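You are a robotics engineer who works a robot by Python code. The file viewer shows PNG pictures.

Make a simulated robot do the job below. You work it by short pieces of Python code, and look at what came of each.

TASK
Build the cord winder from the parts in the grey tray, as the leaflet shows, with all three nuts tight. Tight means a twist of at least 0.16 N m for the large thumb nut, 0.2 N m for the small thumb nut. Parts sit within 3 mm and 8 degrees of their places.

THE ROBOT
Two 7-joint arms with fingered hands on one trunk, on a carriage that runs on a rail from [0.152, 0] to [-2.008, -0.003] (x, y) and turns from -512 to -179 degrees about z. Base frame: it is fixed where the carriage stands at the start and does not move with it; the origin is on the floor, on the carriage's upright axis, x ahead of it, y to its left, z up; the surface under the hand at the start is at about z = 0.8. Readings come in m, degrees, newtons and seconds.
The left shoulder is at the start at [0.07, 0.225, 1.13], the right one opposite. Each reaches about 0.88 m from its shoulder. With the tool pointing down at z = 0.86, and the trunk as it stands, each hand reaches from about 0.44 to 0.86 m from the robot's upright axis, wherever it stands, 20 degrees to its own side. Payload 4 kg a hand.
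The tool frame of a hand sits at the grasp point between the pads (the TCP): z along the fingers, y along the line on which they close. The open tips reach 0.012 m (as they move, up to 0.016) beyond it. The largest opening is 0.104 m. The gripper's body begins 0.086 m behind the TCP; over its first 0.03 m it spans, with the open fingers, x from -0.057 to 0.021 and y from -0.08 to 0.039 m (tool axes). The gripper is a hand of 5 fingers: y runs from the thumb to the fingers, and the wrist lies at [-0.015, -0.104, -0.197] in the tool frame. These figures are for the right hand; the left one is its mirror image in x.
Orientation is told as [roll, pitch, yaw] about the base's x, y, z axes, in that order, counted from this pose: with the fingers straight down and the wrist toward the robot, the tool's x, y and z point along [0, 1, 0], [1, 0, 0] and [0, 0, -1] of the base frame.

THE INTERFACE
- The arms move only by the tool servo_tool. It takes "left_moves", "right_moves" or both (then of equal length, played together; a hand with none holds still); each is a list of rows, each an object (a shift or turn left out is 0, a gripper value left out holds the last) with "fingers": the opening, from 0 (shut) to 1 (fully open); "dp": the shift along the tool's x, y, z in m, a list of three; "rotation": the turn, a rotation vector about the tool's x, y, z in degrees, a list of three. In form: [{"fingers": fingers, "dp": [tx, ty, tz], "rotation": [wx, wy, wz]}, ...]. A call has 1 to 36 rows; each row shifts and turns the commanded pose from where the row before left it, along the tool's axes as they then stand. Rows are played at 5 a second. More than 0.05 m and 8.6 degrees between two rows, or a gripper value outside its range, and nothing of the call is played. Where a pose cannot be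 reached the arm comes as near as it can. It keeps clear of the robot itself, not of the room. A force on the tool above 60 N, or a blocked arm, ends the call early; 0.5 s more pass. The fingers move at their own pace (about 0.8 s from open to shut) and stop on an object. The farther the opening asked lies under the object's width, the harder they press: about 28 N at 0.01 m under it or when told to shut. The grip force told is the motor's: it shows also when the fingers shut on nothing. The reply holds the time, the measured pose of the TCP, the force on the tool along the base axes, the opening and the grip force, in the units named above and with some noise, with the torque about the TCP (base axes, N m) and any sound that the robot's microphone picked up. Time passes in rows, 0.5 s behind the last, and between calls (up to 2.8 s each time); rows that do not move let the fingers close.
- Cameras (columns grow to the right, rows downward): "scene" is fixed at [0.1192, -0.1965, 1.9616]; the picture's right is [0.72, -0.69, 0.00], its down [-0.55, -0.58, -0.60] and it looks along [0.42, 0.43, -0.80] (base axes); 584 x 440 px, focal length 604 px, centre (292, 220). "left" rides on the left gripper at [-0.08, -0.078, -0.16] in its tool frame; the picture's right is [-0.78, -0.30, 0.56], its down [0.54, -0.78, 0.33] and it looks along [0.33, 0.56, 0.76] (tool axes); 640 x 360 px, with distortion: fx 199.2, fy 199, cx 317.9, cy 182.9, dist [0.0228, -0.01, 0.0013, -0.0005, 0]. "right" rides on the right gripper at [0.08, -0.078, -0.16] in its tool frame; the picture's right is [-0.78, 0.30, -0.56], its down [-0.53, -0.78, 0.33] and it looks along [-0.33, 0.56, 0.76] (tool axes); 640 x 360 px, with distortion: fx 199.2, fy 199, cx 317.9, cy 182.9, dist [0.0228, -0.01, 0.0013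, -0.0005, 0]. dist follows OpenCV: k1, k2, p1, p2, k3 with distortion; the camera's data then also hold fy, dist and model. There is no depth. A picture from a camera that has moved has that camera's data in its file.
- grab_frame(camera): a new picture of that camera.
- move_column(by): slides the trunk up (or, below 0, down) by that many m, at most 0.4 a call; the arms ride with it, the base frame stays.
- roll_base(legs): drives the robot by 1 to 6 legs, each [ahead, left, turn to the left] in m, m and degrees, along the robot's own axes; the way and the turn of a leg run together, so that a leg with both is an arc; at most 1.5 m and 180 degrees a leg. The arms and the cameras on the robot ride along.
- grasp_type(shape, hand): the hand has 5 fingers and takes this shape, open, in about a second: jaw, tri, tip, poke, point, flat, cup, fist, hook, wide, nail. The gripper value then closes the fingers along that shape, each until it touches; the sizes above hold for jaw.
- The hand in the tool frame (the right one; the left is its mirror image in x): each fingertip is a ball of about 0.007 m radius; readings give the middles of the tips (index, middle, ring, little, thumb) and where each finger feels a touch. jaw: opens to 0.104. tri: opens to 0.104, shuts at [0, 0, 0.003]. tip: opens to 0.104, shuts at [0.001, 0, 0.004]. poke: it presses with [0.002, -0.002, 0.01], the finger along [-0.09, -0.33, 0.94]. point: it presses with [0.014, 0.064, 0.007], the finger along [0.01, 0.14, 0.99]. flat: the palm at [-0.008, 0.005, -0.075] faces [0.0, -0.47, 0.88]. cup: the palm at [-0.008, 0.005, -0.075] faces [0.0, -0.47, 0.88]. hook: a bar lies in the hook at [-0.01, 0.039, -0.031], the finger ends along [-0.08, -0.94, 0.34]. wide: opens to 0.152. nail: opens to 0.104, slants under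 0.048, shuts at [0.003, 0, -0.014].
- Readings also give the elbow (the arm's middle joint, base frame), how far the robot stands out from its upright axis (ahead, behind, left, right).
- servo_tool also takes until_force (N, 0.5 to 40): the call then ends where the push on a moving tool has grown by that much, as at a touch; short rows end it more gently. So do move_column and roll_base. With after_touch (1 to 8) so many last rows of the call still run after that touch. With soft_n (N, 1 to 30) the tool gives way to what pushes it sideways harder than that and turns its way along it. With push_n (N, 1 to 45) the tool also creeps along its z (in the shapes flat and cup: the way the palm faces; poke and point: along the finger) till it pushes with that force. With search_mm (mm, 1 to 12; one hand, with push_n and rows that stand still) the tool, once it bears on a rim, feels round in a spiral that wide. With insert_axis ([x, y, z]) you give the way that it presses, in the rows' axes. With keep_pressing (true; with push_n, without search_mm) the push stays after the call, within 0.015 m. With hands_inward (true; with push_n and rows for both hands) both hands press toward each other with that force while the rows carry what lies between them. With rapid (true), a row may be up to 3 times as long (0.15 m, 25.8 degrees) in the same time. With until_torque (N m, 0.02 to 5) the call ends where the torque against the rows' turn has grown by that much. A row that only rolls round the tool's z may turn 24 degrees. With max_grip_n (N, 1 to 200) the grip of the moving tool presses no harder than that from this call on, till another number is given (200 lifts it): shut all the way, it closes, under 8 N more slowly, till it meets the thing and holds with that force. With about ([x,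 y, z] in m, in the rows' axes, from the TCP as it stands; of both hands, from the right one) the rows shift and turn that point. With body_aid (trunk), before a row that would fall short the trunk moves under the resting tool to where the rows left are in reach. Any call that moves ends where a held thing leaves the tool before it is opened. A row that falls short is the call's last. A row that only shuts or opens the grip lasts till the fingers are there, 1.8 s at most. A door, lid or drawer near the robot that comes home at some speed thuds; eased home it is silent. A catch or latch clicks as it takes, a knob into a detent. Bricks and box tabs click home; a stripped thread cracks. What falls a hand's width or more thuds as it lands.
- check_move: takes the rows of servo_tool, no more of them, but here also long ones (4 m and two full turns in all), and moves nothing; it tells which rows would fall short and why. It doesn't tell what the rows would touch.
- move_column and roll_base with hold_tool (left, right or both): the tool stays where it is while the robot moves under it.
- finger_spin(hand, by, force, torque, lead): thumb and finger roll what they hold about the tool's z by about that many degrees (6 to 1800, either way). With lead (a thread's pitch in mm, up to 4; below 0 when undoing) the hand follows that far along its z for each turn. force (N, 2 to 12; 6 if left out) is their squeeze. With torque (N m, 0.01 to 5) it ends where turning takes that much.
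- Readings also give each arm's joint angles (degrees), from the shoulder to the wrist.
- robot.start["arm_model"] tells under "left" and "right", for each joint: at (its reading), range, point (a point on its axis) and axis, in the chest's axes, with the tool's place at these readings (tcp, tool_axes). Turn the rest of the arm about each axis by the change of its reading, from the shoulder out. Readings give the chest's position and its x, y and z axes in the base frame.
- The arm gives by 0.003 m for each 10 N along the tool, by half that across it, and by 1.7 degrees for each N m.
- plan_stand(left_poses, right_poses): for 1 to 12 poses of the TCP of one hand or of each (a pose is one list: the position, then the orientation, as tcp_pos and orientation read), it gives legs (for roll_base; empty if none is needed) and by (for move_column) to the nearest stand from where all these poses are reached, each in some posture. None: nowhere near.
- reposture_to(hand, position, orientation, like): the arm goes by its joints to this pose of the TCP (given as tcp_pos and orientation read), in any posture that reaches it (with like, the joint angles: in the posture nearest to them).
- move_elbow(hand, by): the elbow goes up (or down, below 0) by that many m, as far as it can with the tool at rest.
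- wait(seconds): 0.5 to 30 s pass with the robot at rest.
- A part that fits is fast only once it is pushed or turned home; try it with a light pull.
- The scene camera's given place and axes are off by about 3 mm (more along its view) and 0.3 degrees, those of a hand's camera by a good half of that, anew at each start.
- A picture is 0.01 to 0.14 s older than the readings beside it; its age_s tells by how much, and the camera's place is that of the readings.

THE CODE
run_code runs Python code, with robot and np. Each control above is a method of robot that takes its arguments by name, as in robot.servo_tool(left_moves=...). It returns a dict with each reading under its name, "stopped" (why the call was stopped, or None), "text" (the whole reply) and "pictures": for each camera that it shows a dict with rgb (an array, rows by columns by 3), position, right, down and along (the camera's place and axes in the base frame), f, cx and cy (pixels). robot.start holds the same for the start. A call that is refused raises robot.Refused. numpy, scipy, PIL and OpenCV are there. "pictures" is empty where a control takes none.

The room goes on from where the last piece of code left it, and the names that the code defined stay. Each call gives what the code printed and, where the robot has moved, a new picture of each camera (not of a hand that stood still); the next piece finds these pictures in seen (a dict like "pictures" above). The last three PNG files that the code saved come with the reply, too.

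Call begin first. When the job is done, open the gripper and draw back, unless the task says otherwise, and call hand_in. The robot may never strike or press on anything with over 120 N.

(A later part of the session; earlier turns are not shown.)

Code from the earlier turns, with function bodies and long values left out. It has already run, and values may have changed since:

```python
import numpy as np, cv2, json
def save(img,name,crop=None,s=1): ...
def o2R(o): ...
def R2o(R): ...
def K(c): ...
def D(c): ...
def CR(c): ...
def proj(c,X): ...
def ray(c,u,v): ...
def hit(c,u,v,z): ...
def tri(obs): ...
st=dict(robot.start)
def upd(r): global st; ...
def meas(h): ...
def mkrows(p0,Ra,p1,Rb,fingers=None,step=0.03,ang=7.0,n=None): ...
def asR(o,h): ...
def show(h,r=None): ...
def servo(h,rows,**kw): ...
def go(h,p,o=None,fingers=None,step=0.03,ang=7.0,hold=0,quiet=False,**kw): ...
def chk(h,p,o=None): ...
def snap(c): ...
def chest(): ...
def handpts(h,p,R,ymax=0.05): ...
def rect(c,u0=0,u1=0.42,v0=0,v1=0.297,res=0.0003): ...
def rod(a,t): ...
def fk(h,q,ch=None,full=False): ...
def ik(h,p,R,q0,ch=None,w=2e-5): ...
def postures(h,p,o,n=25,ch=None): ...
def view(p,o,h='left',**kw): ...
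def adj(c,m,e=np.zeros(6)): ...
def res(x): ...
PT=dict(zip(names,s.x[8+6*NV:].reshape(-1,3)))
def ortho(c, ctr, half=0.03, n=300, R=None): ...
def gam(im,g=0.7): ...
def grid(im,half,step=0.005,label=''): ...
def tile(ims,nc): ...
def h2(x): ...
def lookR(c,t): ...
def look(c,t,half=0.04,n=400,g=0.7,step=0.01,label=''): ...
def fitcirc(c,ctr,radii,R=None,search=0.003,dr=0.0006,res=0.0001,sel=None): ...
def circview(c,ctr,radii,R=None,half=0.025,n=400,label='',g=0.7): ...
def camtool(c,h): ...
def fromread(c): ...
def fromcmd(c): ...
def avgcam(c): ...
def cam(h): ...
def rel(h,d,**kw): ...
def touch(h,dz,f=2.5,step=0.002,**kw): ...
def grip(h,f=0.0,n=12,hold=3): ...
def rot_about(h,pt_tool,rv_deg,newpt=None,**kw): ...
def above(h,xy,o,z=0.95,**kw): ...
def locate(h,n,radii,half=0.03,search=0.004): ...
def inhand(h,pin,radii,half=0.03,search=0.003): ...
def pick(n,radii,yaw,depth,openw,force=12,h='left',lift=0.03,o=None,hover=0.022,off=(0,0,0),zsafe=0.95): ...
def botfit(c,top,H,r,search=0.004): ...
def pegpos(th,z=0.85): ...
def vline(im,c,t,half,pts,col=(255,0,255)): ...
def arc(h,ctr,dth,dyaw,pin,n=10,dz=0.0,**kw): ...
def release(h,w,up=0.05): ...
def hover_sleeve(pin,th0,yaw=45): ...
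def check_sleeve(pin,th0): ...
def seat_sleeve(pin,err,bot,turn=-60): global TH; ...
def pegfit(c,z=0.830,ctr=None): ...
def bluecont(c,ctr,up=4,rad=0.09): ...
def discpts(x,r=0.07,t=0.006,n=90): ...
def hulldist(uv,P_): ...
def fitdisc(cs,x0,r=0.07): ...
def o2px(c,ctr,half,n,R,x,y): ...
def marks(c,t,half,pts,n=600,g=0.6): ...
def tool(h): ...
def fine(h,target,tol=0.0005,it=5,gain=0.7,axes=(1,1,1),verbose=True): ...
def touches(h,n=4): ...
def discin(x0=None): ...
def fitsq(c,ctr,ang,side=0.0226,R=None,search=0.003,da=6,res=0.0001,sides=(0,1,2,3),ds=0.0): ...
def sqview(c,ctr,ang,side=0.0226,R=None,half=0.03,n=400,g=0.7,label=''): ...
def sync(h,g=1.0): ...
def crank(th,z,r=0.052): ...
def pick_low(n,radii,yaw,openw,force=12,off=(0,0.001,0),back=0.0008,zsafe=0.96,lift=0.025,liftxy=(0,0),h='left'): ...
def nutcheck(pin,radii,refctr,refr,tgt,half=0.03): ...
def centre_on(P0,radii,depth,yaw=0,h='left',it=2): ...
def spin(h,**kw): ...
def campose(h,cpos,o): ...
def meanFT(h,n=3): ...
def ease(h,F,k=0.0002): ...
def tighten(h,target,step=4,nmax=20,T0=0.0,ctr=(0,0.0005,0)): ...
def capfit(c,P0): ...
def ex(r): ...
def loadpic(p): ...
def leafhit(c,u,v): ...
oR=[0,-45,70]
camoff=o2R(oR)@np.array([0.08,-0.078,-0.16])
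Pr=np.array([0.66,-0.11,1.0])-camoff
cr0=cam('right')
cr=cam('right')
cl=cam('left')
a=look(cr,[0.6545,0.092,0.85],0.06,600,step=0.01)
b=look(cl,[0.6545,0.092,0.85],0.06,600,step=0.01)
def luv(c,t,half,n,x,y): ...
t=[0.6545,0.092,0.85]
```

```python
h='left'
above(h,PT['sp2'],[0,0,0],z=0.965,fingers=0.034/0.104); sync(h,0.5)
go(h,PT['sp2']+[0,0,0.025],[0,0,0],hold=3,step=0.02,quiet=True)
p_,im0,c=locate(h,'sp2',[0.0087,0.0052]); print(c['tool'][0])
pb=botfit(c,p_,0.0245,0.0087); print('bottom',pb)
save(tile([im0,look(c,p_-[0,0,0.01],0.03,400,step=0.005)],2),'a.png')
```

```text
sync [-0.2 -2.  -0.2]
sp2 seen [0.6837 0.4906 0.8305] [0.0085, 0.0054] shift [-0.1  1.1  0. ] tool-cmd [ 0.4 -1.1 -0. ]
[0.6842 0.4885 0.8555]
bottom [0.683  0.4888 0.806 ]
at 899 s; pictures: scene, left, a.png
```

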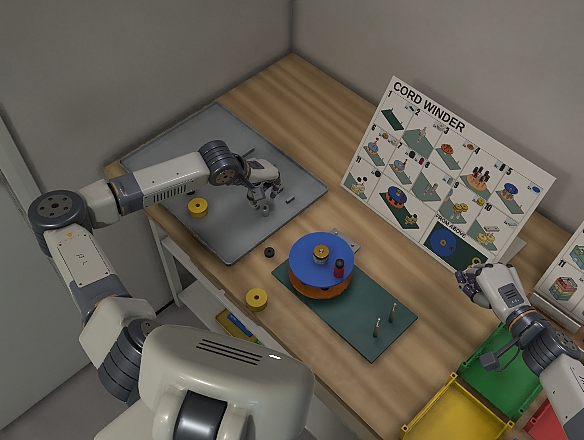

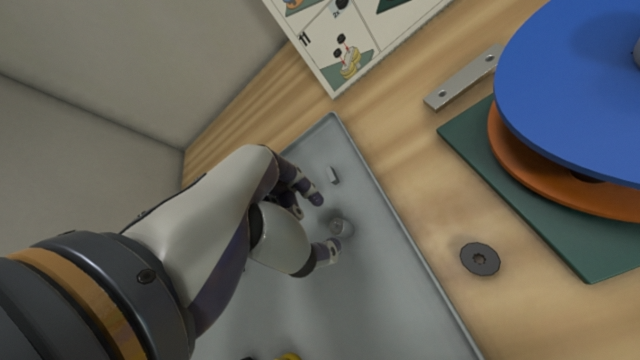

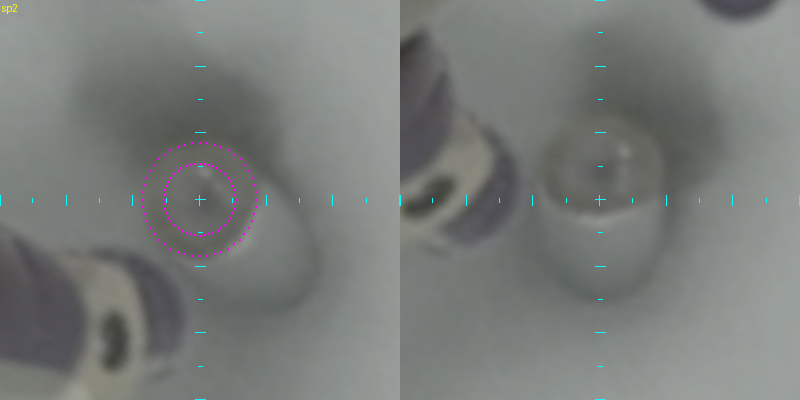

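```python
tgt=np.array([0.6836,0.4898,0.8305]); off=np.array([-0.001,0.0,0.0]); R=o2R([0,0,0])
e=tgt-R@off-c['tool'][0]; print(e)
rel(h,[e[0],e[1],-0.012],step=0.006,quiet=True)
rel(h,[0,0,e[2]+0.012-0.003],step=0.004,until_force=3,hold=2)
c=cam(h); p_,rr=fitcirc(c,tgt,[0.0087,0.0052]); pb=botfit(c,p_,0.0245,0.0087); tp,tR=c['tool']; print(p_,rr,pb,(p_-tp)@tR,(pb-tp)@tR)
def enh(im):
    x=im.astype(float); lo,hi=np.percentile(x,[8,99]); return np.clip((x-lo)/(hi-lo)*255,0,255).astype(np.uint8)
save(tile([circview(c,p_,rr,half=0.025),circview(c,pb,[0.0087],half=0.025),grid(enh(ortho(c,p_,0.015,400)),0.015,0.005,'')],3),'a.png')
```

```text
[-0.0006  0.0023 -0.025 ]
left t 901.9 p [0.6827, 0.4924, 0.8292] o [-0.1, -0.1, 0.0] F [0.5, 0.4, -0.9] T [0.0, -0.01, -0.02] gap 0.033 gf 0.0 stop None
[0.6809 0.4898 0.8305] [0.0081, 0.0054] [0.6827 0.4895 0.806 ] [-0.0026 -0.0016 -0.0016] [-0.0029  0.0002  0.023 ]
at 902 s; pictures: scene, left, a.png
```

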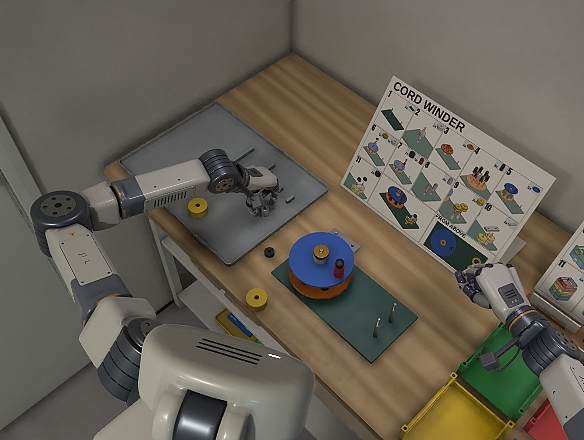

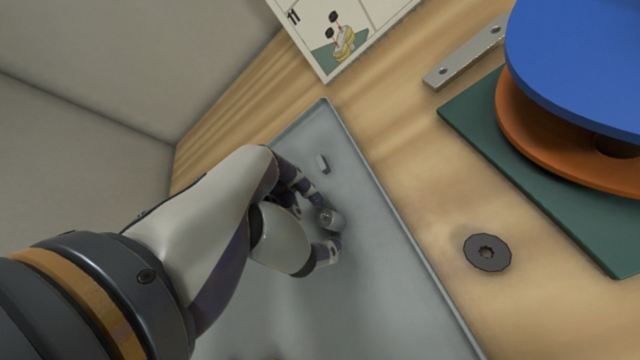

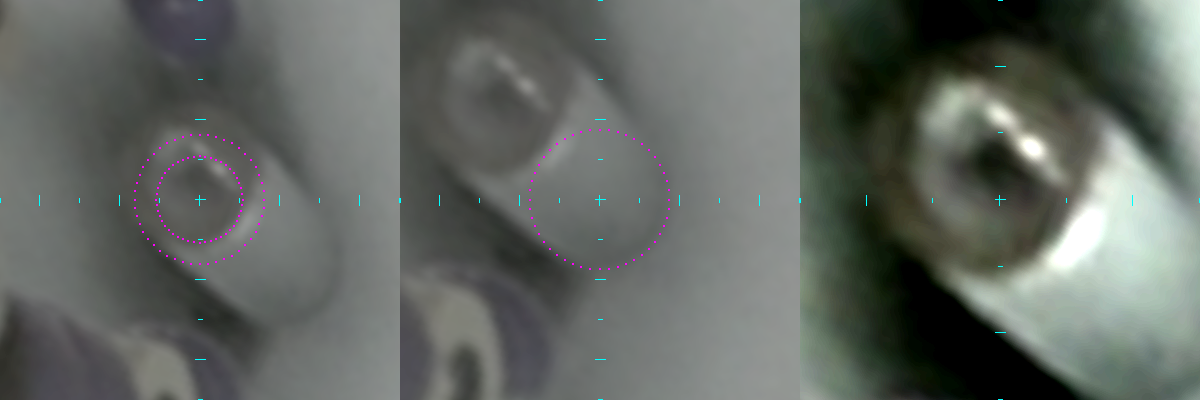

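```python
rel(h,[0.0006,-0.0013,-0.0008],hold=1,quiet=True)
grip(h,0.0,7)
c=cam(h); tp,tR=c['tool']; a=grid(enh(ortho(c,tp+tR@np.array([-0.001,0,-0.002]),0.02,400)),0.02,0.005,'held')
rel(h,[0,0,0.02],step=0.005,hold=2); print(st['left_touch'] if 'left_touch' in st else None)
c=cam(h); tp,tR=c['tool']; b=grid(enh(ortho(c,tp+tR@np.array([-0.001,0,-0.002]),0.02,400)),0.02,0.005,'lifted')
save(tile([a,b,look(c,tp+[0,0,-0.008],0.03,400,step=0.005)],3),'a.png')
```

```text
left t 904.6 p [0.6839, 0.4917, 0.8274] o [0.0, -0.1, 0.0] F [0.6, 0.1, -0.1] T [-0.02, -0.01, 0.0] gap 0.0002 gf 3.1 stop stopped in row 4 (left hand): the held thing left the tool; the commanded pose is now the measured one
[[-0.0023, 0.0039, 0.0036], [0.0091, -0.0043, -0.0476], [0.0244, -0.0075, -0.0537], [0.0363, -0.0088, -0.0623], [-0.0003, -0.0083, 0.0046]] []
left t 906.3 p [0.6851, 0.4915, 0.8473] o [0.0, -0.1, 0.0] F [-0.1, -0.2, 0.6] T [0.0, 0.02, -0.02] gap 0.0002 gf 7.0 stop None
[[-0.0017, 0.0081, 0.0029], None, None, None, [-0.0029, -0.0091, 0.0025]]
at 906 s; pictures: scene, left, a.png
```

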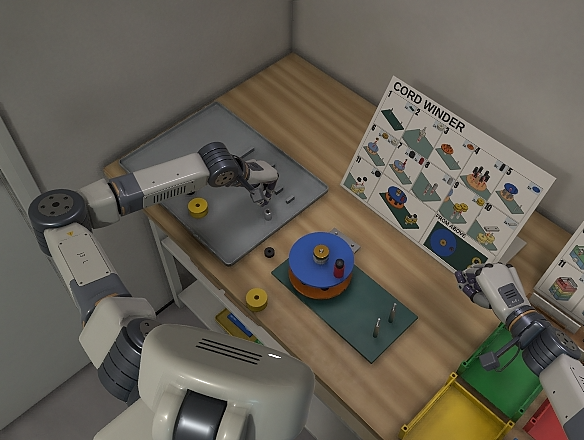

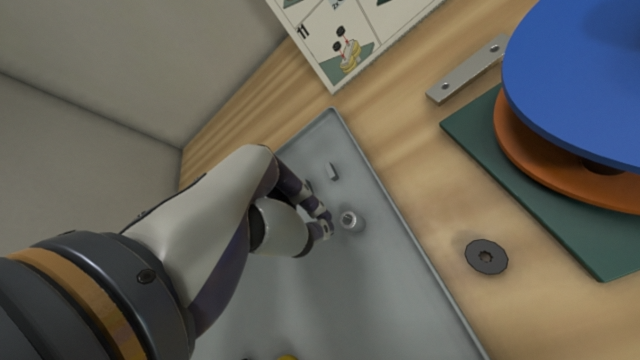

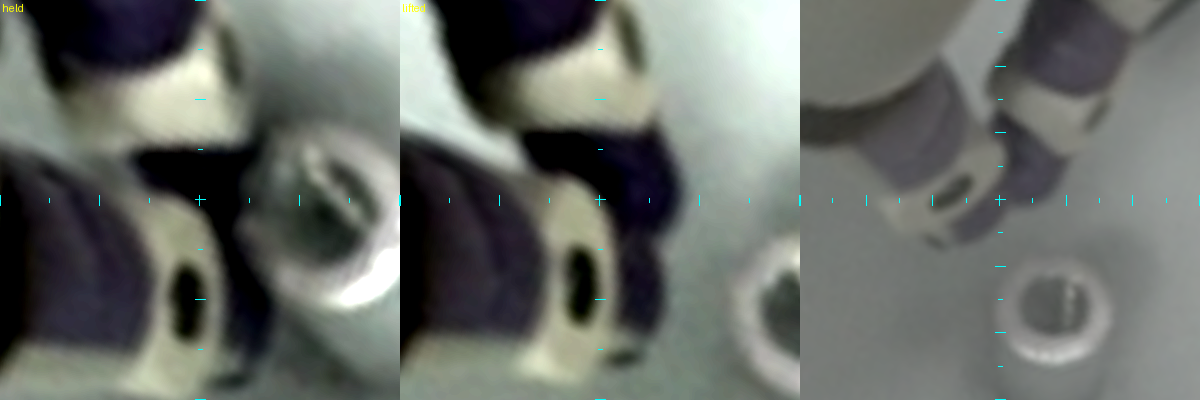

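```python
import linecache
ks=sorted([k for k in linecache.cache if k.startswith('code') and k[4:].isdigit()],key=lambda k:int(k[4:]))
print(ks[-30:])
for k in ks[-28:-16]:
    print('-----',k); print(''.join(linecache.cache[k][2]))
```

```text
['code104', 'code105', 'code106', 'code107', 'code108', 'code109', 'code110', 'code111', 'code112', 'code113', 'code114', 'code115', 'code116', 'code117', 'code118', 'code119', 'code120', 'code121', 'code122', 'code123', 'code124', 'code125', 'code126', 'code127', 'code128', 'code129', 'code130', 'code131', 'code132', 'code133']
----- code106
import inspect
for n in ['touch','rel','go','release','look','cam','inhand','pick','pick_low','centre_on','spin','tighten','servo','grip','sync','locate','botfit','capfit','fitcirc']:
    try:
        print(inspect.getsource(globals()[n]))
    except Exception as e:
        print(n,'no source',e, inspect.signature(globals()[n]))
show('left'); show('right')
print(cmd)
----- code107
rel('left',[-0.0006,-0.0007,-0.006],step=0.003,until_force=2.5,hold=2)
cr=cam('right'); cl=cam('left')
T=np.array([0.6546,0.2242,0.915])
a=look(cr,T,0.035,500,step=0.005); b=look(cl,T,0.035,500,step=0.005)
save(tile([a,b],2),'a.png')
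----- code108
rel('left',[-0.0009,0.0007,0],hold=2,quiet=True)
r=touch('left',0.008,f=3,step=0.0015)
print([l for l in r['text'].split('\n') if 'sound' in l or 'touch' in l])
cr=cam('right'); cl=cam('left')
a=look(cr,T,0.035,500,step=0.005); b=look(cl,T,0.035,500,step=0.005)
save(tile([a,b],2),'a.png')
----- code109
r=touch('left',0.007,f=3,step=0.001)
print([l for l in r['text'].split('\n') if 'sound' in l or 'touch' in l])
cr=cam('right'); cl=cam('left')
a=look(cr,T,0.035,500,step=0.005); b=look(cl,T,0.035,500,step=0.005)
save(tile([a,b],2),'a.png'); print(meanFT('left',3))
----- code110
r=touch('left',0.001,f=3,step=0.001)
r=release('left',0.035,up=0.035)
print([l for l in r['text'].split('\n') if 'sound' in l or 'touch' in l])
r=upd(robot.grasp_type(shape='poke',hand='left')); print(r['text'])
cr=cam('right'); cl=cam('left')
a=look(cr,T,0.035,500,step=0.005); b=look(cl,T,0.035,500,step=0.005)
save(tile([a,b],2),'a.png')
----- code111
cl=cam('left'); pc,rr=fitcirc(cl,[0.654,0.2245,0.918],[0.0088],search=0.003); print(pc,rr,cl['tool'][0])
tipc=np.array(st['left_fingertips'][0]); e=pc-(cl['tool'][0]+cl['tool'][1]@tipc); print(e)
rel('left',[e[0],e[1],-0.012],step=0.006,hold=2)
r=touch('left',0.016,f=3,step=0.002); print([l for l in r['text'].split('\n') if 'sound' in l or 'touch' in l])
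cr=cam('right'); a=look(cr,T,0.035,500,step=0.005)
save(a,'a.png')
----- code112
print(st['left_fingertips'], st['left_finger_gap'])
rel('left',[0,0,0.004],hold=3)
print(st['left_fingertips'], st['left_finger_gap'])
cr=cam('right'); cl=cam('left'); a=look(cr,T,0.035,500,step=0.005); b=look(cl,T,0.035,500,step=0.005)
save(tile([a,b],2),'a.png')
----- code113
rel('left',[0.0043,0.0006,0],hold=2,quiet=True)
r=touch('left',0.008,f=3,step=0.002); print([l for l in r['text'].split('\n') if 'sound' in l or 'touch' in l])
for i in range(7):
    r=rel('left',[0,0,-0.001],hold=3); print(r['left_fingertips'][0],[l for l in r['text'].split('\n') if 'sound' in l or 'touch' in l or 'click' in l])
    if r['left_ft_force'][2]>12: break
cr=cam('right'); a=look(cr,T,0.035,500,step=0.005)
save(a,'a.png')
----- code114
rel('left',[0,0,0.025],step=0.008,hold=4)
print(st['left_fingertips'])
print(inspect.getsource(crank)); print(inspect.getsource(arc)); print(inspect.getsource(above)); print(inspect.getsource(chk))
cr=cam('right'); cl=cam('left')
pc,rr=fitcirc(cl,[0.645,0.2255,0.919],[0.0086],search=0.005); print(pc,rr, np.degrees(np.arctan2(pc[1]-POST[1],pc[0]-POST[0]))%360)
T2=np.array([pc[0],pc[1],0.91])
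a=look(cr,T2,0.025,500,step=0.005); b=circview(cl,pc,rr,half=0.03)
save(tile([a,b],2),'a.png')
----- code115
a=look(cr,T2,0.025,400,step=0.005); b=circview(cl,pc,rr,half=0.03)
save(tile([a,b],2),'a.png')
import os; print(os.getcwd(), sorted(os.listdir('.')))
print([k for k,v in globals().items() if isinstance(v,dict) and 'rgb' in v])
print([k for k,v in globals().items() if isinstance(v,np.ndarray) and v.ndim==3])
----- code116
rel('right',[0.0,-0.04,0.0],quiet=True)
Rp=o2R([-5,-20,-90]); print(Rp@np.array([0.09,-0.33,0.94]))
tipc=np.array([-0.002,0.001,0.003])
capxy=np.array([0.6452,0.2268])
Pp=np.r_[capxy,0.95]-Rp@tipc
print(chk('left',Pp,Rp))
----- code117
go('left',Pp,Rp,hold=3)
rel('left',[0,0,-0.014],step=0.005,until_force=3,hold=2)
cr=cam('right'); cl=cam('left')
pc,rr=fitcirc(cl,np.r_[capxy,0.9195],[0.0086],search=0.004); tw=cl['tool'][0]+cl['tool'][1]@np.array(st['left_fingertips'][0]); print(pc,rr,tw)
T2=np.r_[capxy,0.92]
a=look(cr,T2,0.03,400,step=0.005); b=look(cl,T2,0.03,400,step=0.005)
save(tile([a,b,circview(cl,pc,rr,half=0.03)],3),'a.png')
at 906 s; pictures: none, as the robot has not moved
```

```python
rel(h,[0,0,0.015],quiet=True)
upd(robot.grasp_type(shape='tri',hand='left'))
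for w in (0.018,0.036):
    r=servo(h,[{'fingers':w/0.104}]+[{}]*4); print(w,r['left_finger_gap'],r['left_fingertips'])
sync(h,0.5)
c=cam(h); p_,rr=fitcirc(c,[0.684,0.478,0.8305],[0.0087,0.0053],search=0.005,dr=0.0003); pb=botfit(c,p_,0.0245,0.0087); print(p_,rr,pb)
save(tile([circview(c,p_,rr,half=0.025),circview(c,pb,[0.0087],half=0.025),grid(enh(ortho(c,p_,0.015,400)),0.015,0.005,'')],3),'a.png')
```

```text
0.018 0.0169 [[-0.0087, 0.016, 0.0033], [0.0098, 0.0155, 0.0041], [0.025, -0.007, -0.0551], [0.0359, -0.0087, -0.061], [0.0005, -0.0171, 0.0029]]
0.036 0.0343 [[-0.0088, 0.0247, 0.0043], [0.0089, 0.0248, 0.0038], [0.025, -0.007, -0.0551], [0.0359, -0.0087, -0.061], [0.0001, -0.0243, 0.0031]]
sync [0.5 0.1 2. ]
[0.6813 0.4769 0.8305] [0.0088, 0.0052] [0.6807 0.4764 0.806 ]
at 912 s; pictures: scene, left, a.png
```

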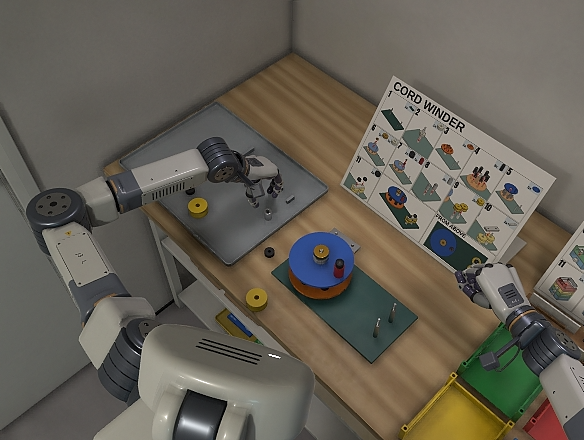

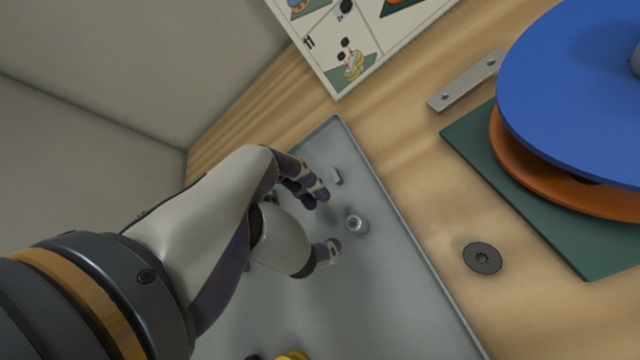

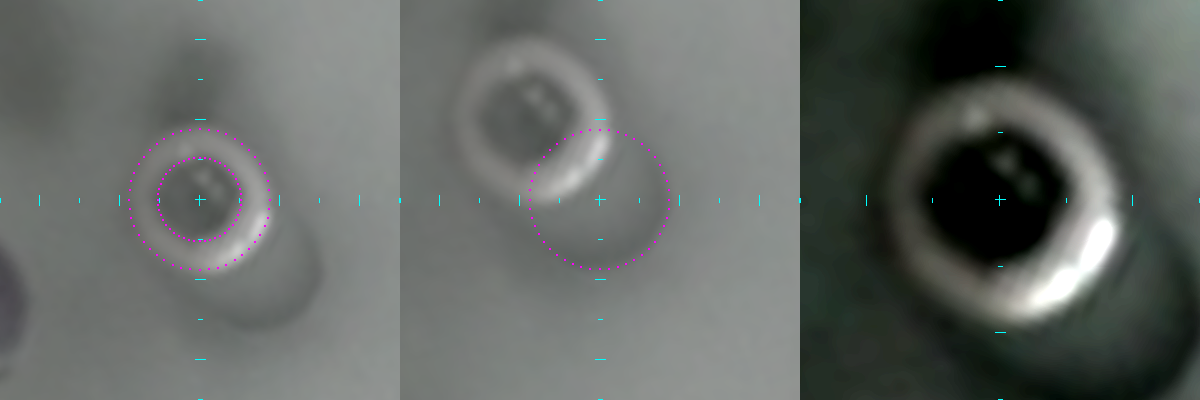

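```python
SP=[0.0087,0.0053]
tgt=np.array([0.681,0.4767,0.8305]); off=np.array([0,0.001,0]); e=tgt-R@off-c['tool'][0]
rel(h,[e[0],e[1],e[2]+0.016],step=0.01,quiet=True,hold=2)
c=cam(h); p_,rr=fitcirc(c,tgt,SP,search=0.003,dr=0.0003); pb=botfit(c,p_,0.0245,0.0087); tp,tR=c['tool']; print(p_,pb,(p_-tp)@tR,(pb-tp)@tR); im0=circview(c,p_,rr,half=0.025)
m=(p_+pb)/2; e=m-R@off-tp
r=rel(h,[0.8*e[0],0.8*e[1],p_[2]-0.004-tp[2]],step=0.004,until_force=3,hold=2)
r=grip(h,0.0,7)
c=cam(h); tp,tR=c['tool']; im1=grid(enh(ortho(c,np.r_[tp[:2],0.8305],0.025,400)),0.025,0.005,'held')
save(tile([im0,im1],2),'a.png')
```

```text
[0.6822 0.4776 0.8305] [0.681  0.4764 0.806 ] [-0.0001  0.0013  0.0144] [-0.0013 -0.      0.0389]
left t 914.5 p [0.6791, 0.4766, 0.8261] o [0.0, -0.1, 0.0] F [-0.3, -0.2, 0.2] T [0.0, 0.01, 0.02] gap 0.0343 gf 0.1 stop None
left t 917.2 p [0.6791, 0.4765, 0.8265] o [-0.1, -0.2, 0.0] F [-0.1, 0.3, 1.6] T [-0.01, -0.05, -0.01] gap 0.0067 gf 7.1 stop None
[[-0.01, 0.0095, 0.0055], [0.0087, 0.0079, 0.0039], [0.025, -0.0052, -0.065], [0.037, -0.0053, -0.07], [0.0017, -0.0153, 0.0031]] [('left_touch', [[-0.0063, 0.0056, 0.0046], [0.0042, 0.0043, 0.0034], None, None, [-0.0013, -0.0086, 0.0032]])]
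at 917 s; pictures: scene, left, a.png
```

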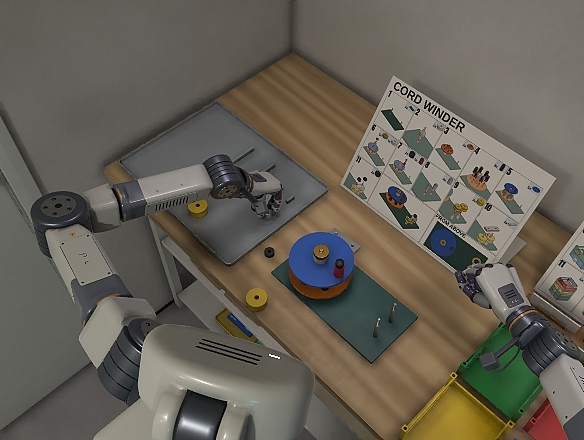

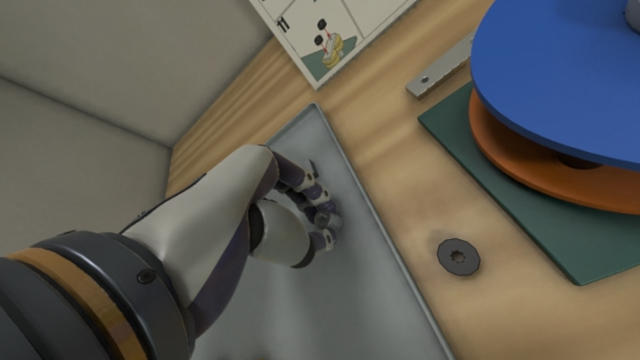

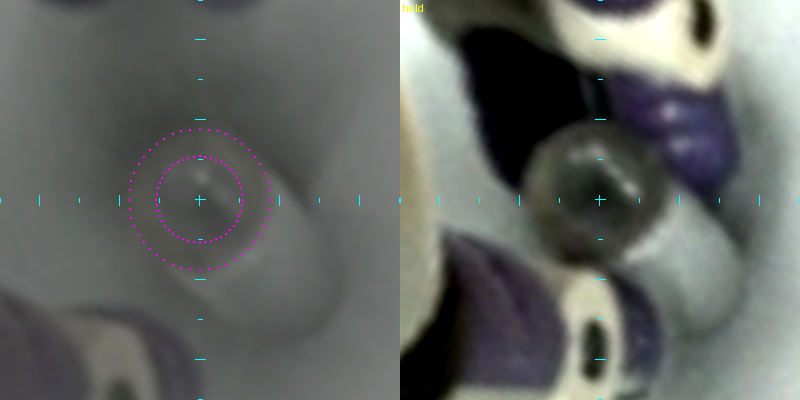

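```python
rel(h,[0,0,0.025],step=0.006,hold=2); print(st['left_touch'])
pin=np.array([0.0,0.0008,-0.004])
pin,im0,c=inhand(h,pin,SP,search=0.002)
pA=np.array([0.6288,0.0914,0.883]); pB=np.array([0.6787,0.0916,0.883])
Ro=o2R([0,0,-45])
above(h,[0.70,0.40],[0,0,0],z=0.975)
go(h,np.r_[pB[:2]-(Ro@pin)[:2],0.975],Ro,quiet=True,hold=1); sync(h,0.6)
go(h,np.r_[pB[:2]-(Ro@pin)[:2],0.912],Ro,step=0.012,hold=3); print(st['left_touch'])
def views(t,half=0.03,n=500,step=0.005,name='a.png'):
    global cr,cl
    cr=cam('right'); cl=cam('left'); ims=[look(cr,t,half,n,step=step),look(cl,t,half,n,step=step)]; save(tile(ims,2),name); return ims
views(pB); save(im0,'b.png')
```

```text
left t 918.7 p [0.6803, 0.4776, 0.8514] o [0.0, -0.2, 0.0] F [-0.7, 0.7, -1.0] T [-0.01, -0.05, 0.02] gap 0.007 gf 6.4 stop None
[[-0.0067, 0.0057, 0.0041], [0.0039, 0.0043, 0.0041], None, None, [-0.001, -0.0096, 0.0024]]
in hand [0.6815 0.4782 0.8549] [0.0087, 0.0053] tool [ 0.0004  0.001  -0.004 ]
sync [-0.2 -0.6 -1.6]
left t 926.7 p [0.6779, 0.0928, 0.9127] o [-0.2, 0.0, -45.0] F [0.1, 0.3, 0.0] T [0.0, 0.01, -0.04] gap 0.0061 gf 7.3 stop None
[[-0.0088, 0.0073, 0.0043], [0.002, 0.0055, 0.004], None, None, [-0.0017, -0.0085, 0.003]]
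at 927 s; pictures: scene, left, a.png, b.png
```

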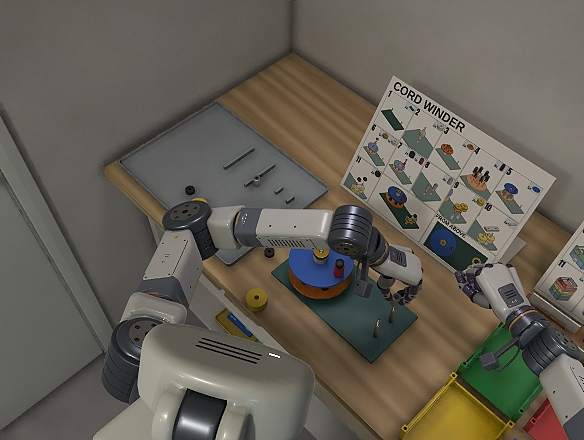

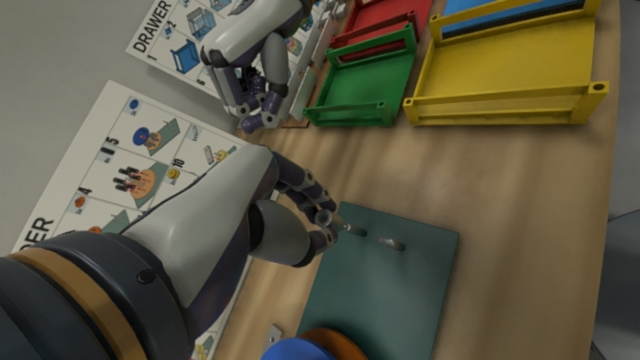

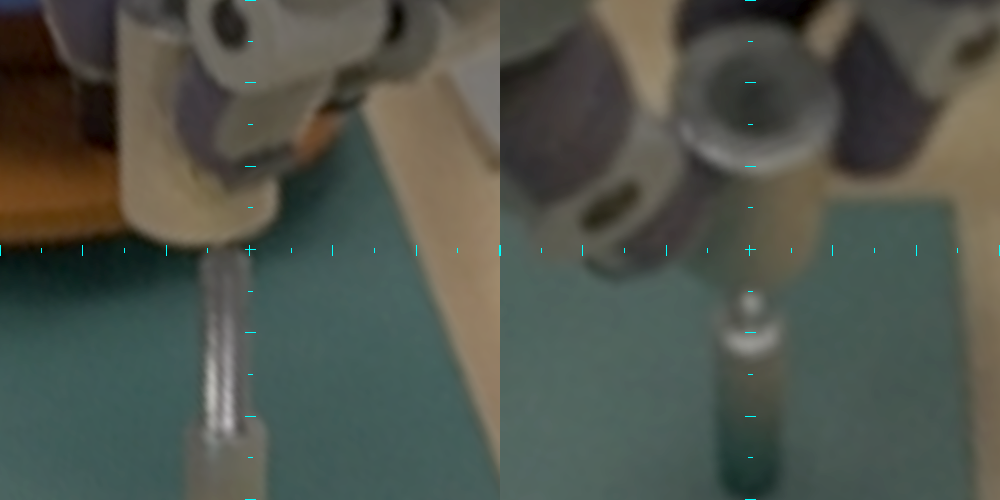

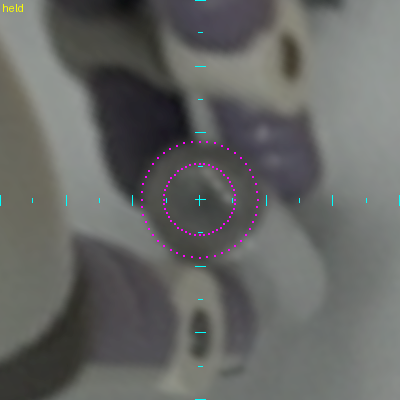

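```python
rel(h,[0.0029,0.0003,0],quiet=True,hold=1)
r=touch(h,0.028,f=3,step=0.004); print(st['left_touch'])
views(pB-[0,0,0.022]);
```

```text
left t 929.2 p [0.682, 0.094, 0.883] o [-0.1, 0.0, -45.0] F [-0.2, -0.8, -0.3] T [-0.02, -0.03, -0.01] gap 0.0061 gf 6.2 stop None
[[-0.0085, 0.007, 0.0049], [0.0028, 0.0068, 0.004], None, None, [-0.0018, -0.0095, 0.0033]]
at 929 s; pictures: scene, left, a.png
```

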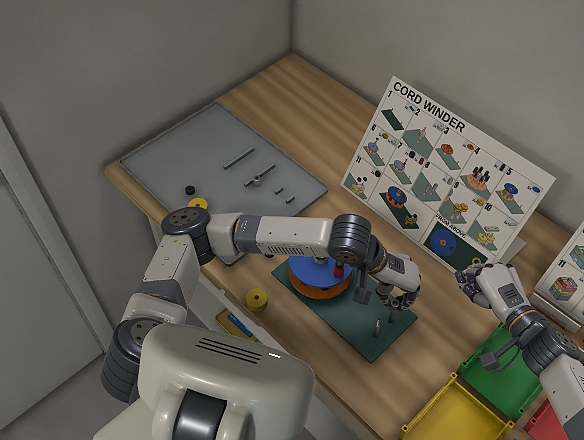

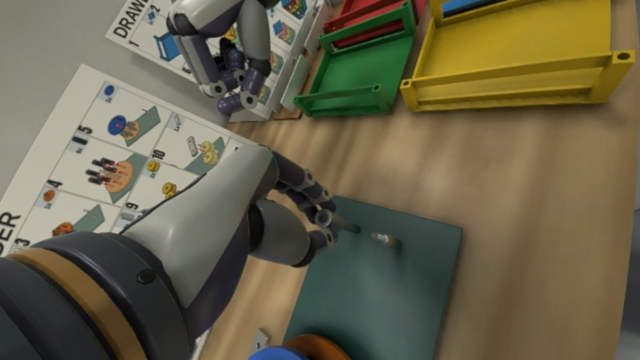

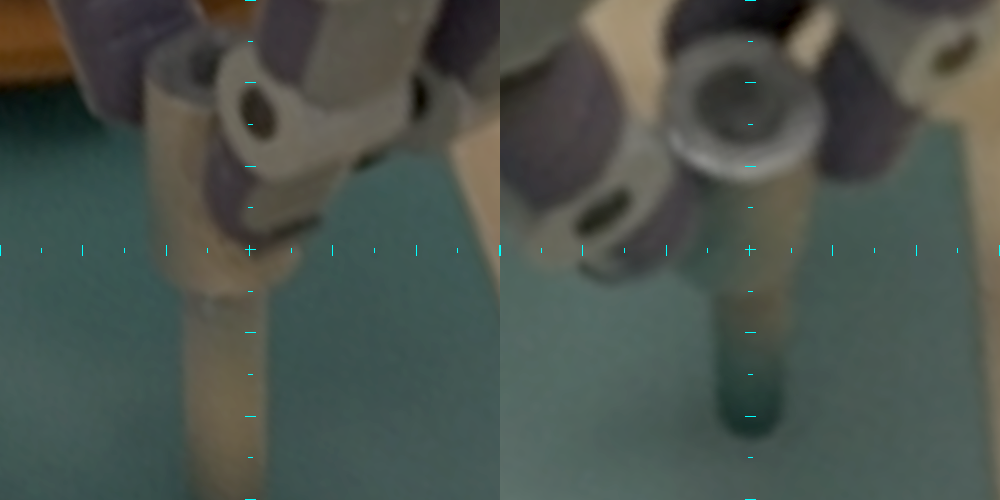

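```python
rel(h,[-0.0001,-0.0013,0],quiet=True,hold=1)
r=touch(h,0.016,f=2.5,step=0.002); print(st['left_touch'])
views(pB-[0,0,0.03]);
```

```text
left t 931.7 p [0.6808, 0.0925, 0.8684] o [-0.2, 0.0, -45.0] F [-0.2, -0.7, 0.6] T [0.01, 0.02, -0.01] gap 0.0051 gf 7.5 stop None
[[-0.0068, 0.0073, 0.0047], [0.0039, 0.0062, 0.0041], None, None, [-0.0023, -0.0093, 0.0022]]
at 932 s; pictures: scene, left, a.png
```

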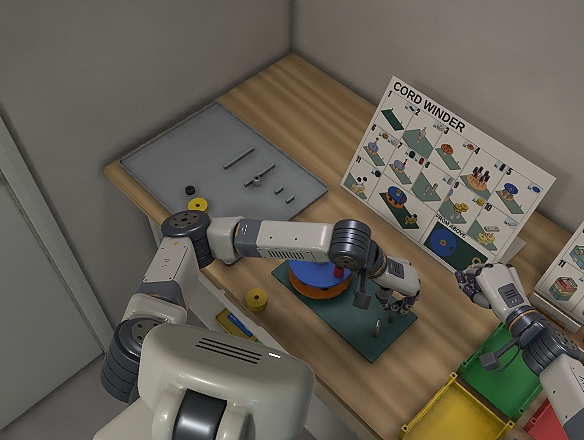

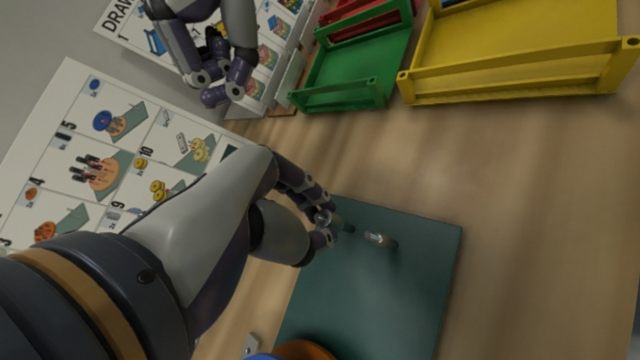

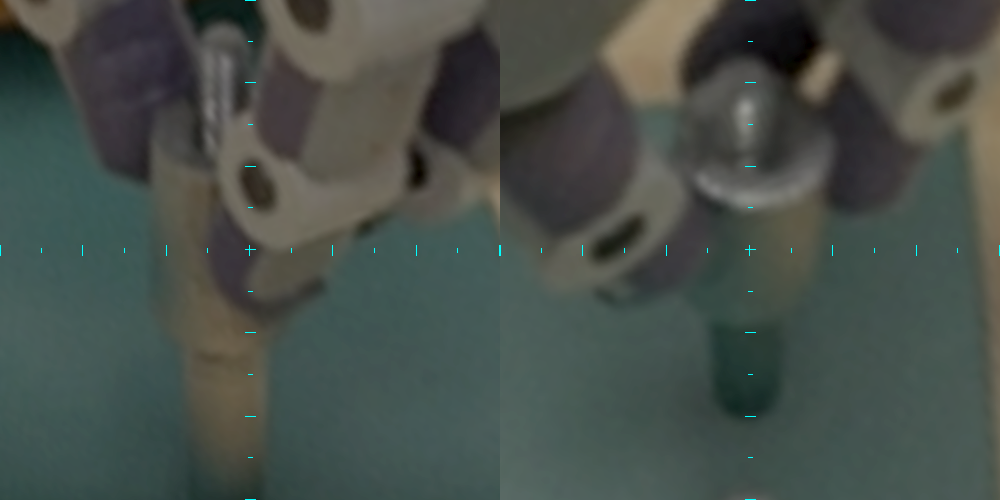

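```python
r=touch(h,0.040,f=3,step=0.003); print(st['left_touch'])
ims=views(pB-[0,0,0.045],half=0.045)
release(h,0.030,up=0.085)
ims2=views((pA+pB)/2-[0,0,0.04],half=0.055,step=0.01); save(tile(ims+ims2,2),'a.png')
```

```text
left t 935.2 p [0.6807, 0.0942, 0.8323] o [-0.2, 0.0, -45.0] F [1.1, -0.9, 0.0] T [-0.01, -0.03, -0.01] gap 0.0051 gf 7.5 stop stopped in row 14 (left hand): the force on the tool changed by as much as was asked; the commanded pose now lies on the row's line, as far along as the tool got
[[-0.0079, 0.0071, 0.0046], [0.0029, 0.0066, 0.0043], None, None, [-0.0018, -0.0086, 0.0032]]
at 939 s; pictures: scene, left, a.png
```

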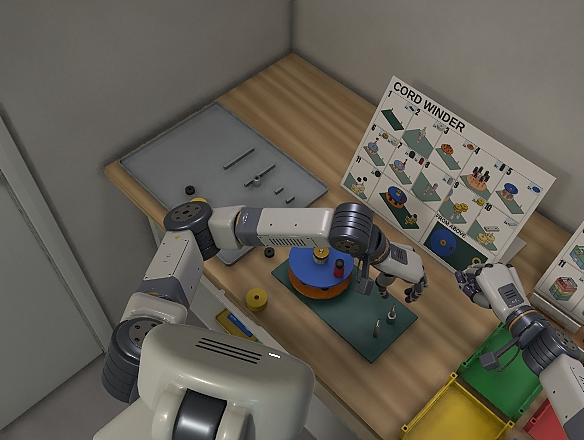

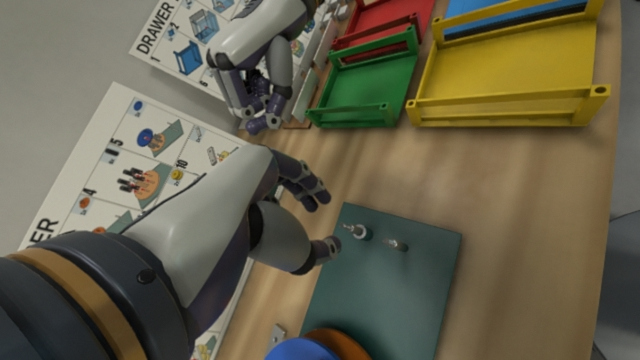

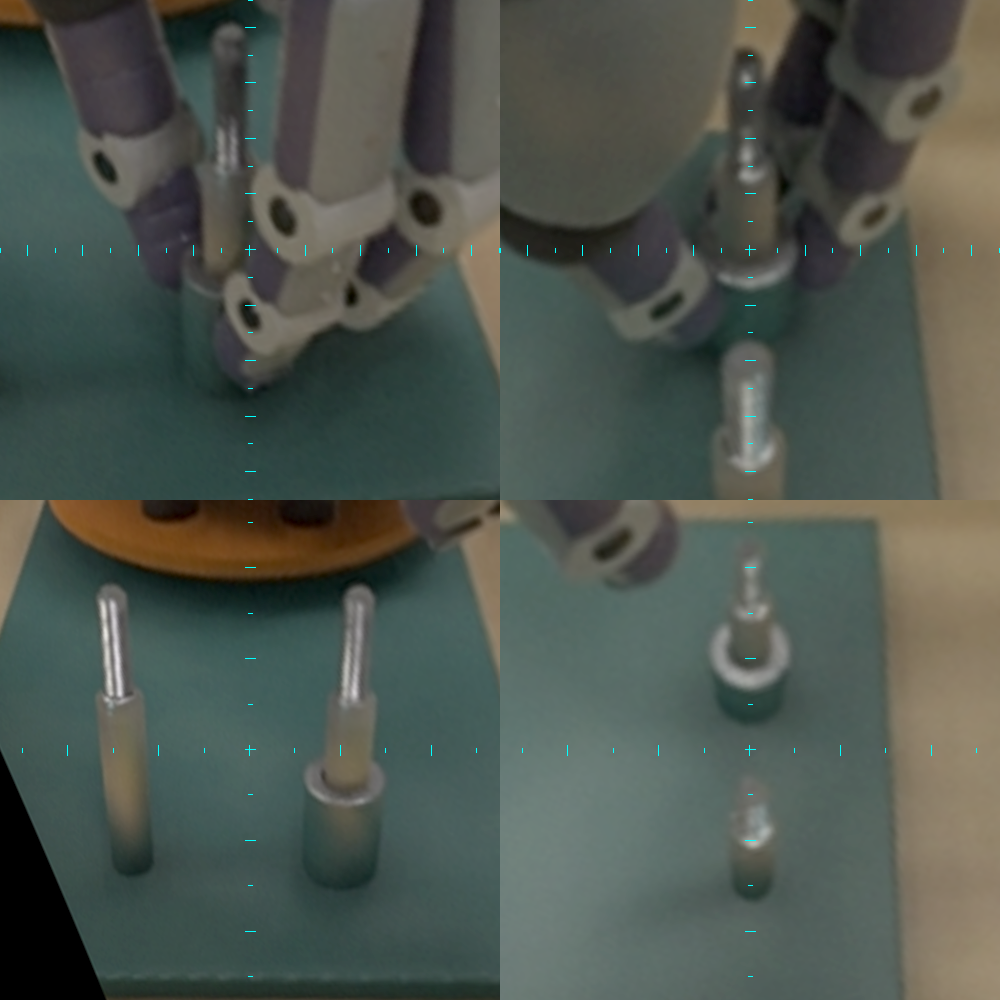

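```python
yaw=-15; R=o2R([0,0,yaw])
above(h,[0.70,0.30],[0,0,-30],z=0.975,fingers=0.034/0.104)
above(h,PT['sp1'],[0,0,yaw],z=0.965); sync(h,0.6)
go(h,PT['sp1']+[0,0,0.035],R,hold=3,step=0.02,quiet=True)
c=cam(h); p_,rr=fitcirc(c,PT['sp1'],SP,search=0.004,dr=0.0003); pb=botfit(c,p_,0.0245,0.0087); tp,tR=c['tool']; print(p_,pb,tp); im0=circview(c,p_,rr,half=0.03)
e=p_-R@off-tp; rel(h,[0.8*e[0],0.8*e[1],e[2]+0.016],step=0.01,quiet=True,hold=2)
c=cam(h); p_,rr=fitcirc(c,p_,SP,search=0.003,dr=0.0003); pb=botfit(c,p_,0.0245,0.0087); tp,tR=c['tool']; print(p_,pb,(p_-tp)@tR,(pb-tp)@tR); im1=circview(c,p_,rr,half=0.03)
save(tile([im0,im1,grid(enh(ortho(c,p_,0.02,400)),0.02,0.005,'')],3),'a.png')
```

```text
sync [-3.8 -3.2  0.1]
[0.7315 0.5713 0.8316] [0.7311 0.5711 0.8071] [0.7314 0.5732 0.8672]
[0.7321 0.5722 0.8316] [0.7314 0.5718 0.8071] [0.0009 0.0006 0.0158] [0.0005 0.     0.0403]
at 947 s; pictures: scene, left, a.png
```

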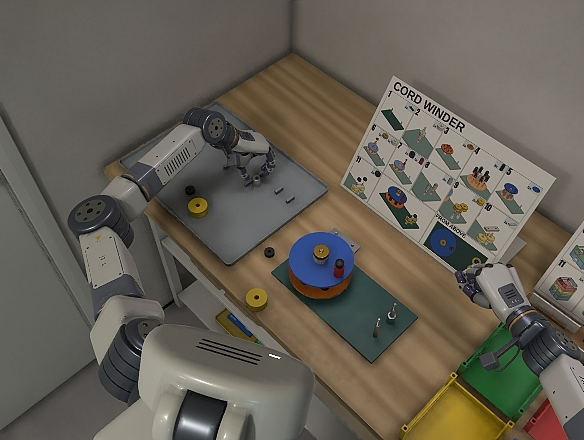

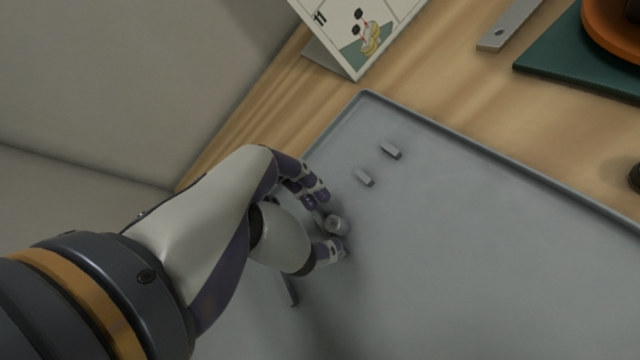

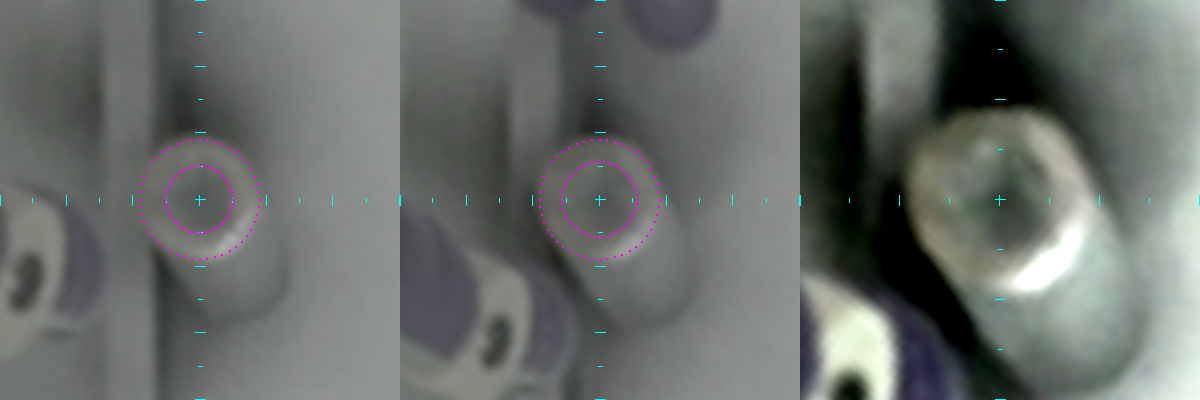

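```python
m=(p_+pb)/2; e=m-R@off-tp
r=rel(h,[0.7*e[0],0.7*e[1],p_[2]-0.0035-tp[2]],step=0.004,until_force=3,hold=2)
r=grip(h,0.0,7)
assert not r['stopped'] and sum(t is not None for t in r['left_touch'])==3
rel(h,[0,-0.001,0.03],step=0.006,hold=2); print(st['left_touch'])
pin,im0,c=inhand(h,np.array([0.0,0.0008,-0.004]),SP,search=0.002); tp,tR=c['tool']; pb=botfit(c,tp+tR@pin,0.0245,0.0087); print((pb-tp)@tR)
save(tile([im0,look(c,tp-[0,0,0.008],0.03,400,step=0.005)],2),'a.png')
```

```text
left t 948.8 p [0.7304, 0.5717, 0.83] o [-0.3, -0.1, -15.1] F [0.0, -0.4, -0.7] T [0.01, 0.04, -0.01] gap 0.0313 gf 0.1 stop None
left t 950.7 p [0.7304, 0.5718, 0.83] o [-0.3, -0.1, -15.1] F [-0.8, 0.0, 0.3] T [-0.01, -0.01, 0.04] gap 0.0074 gf 6.8 stop None
[[-0.0092, 0.0118, 0.0036], [0.0088, 0.0119, 0.0043], [0.025, -0.0071, -0.0632], [0.0358, -0.0079, -0.0678], [-0.0006, -0.012, 0.0036]] [('left_touch', [[-0.0062, 0.0087, 0.0035], [0.0046, 0.0072, 0.0039], None, None, [0.0008, -0.006, 0.0031]])]
left t 952.4 p [0.7303, 0.5706, 0.8584] o [-0.3, -0.2, -15.1] F [-0.5, -0.4, 0.1] T [0.01, 0.02, 0.0] gap 0.0075 gf 6.7 stop None
[[-0.0061, 0.0079, 0.0036], [0.0054, 0.0082, 0.0041], None, None, [0.001, -0.0068, 0.0036]]
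in hand [0.7327 0.5716 0.8628] [0.0083, 0.0047] tool [ 0.0014  0.002  -0.004 ]
[0.0003 0.0009 0.0205]
at 952 s; pictures: scene, left, a.png
```

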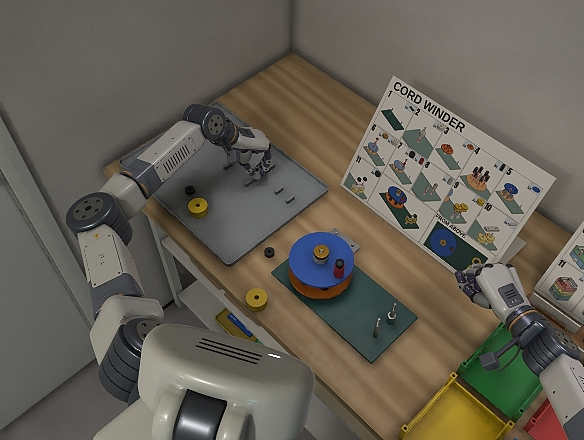

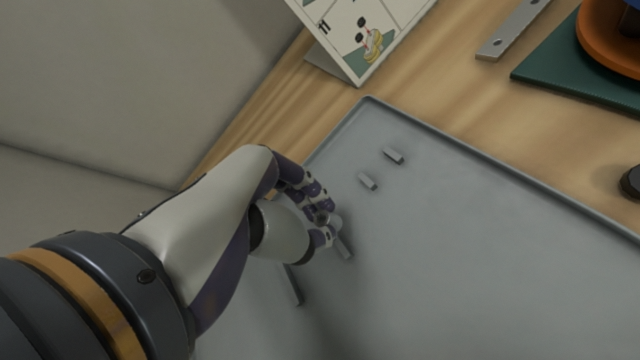

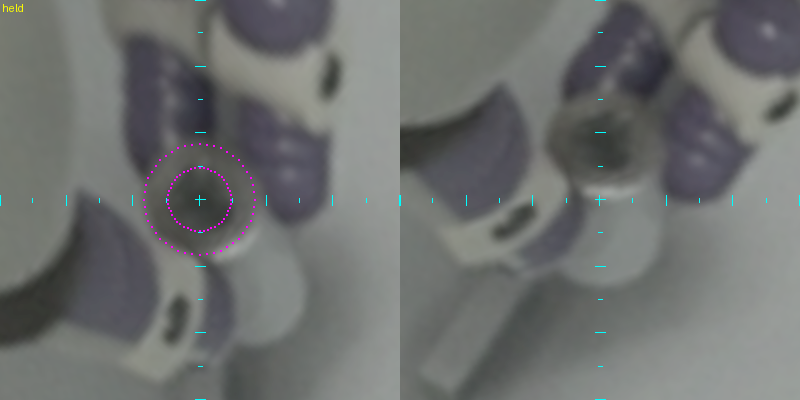

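```python
pin=np.array([0.0,0.0012,-0.004]); Ro=o2R([0,0,-45])
above(h,[0.70,0.40],[0,0,-15],z=0.975)
go(h,np.r_[pA[:2]-(Ro@pin)[:2]+[0.002,0],0.975],Ro,quiet=True,hold=1); sync(h,0.6)
go(h,np.r_[pA[:2]-(Ro@pin)[:2]+[0.002,0],0.914],Ro,step=0.012,hold=3); print(st['left_touch'])
views(pA);
```

```text
sync [0.9 1.4 1.4]
left t 961.4 p [0.6313, 0.0915, 0.9147] o [0.1, 0.1, -45.4] F [0.6, -0.6, -0.6] T [-0.02, 0.03, 0.0] gap 0.0076 gf 7.5 stop None
[[-0.0067, 0.0079, 0.0052], [0.0052, 0.0076, 0.0041], None, None, [0.0014, -0.0076, 0.0027]]
at 961 s; pictures: scene, left, a.png
```

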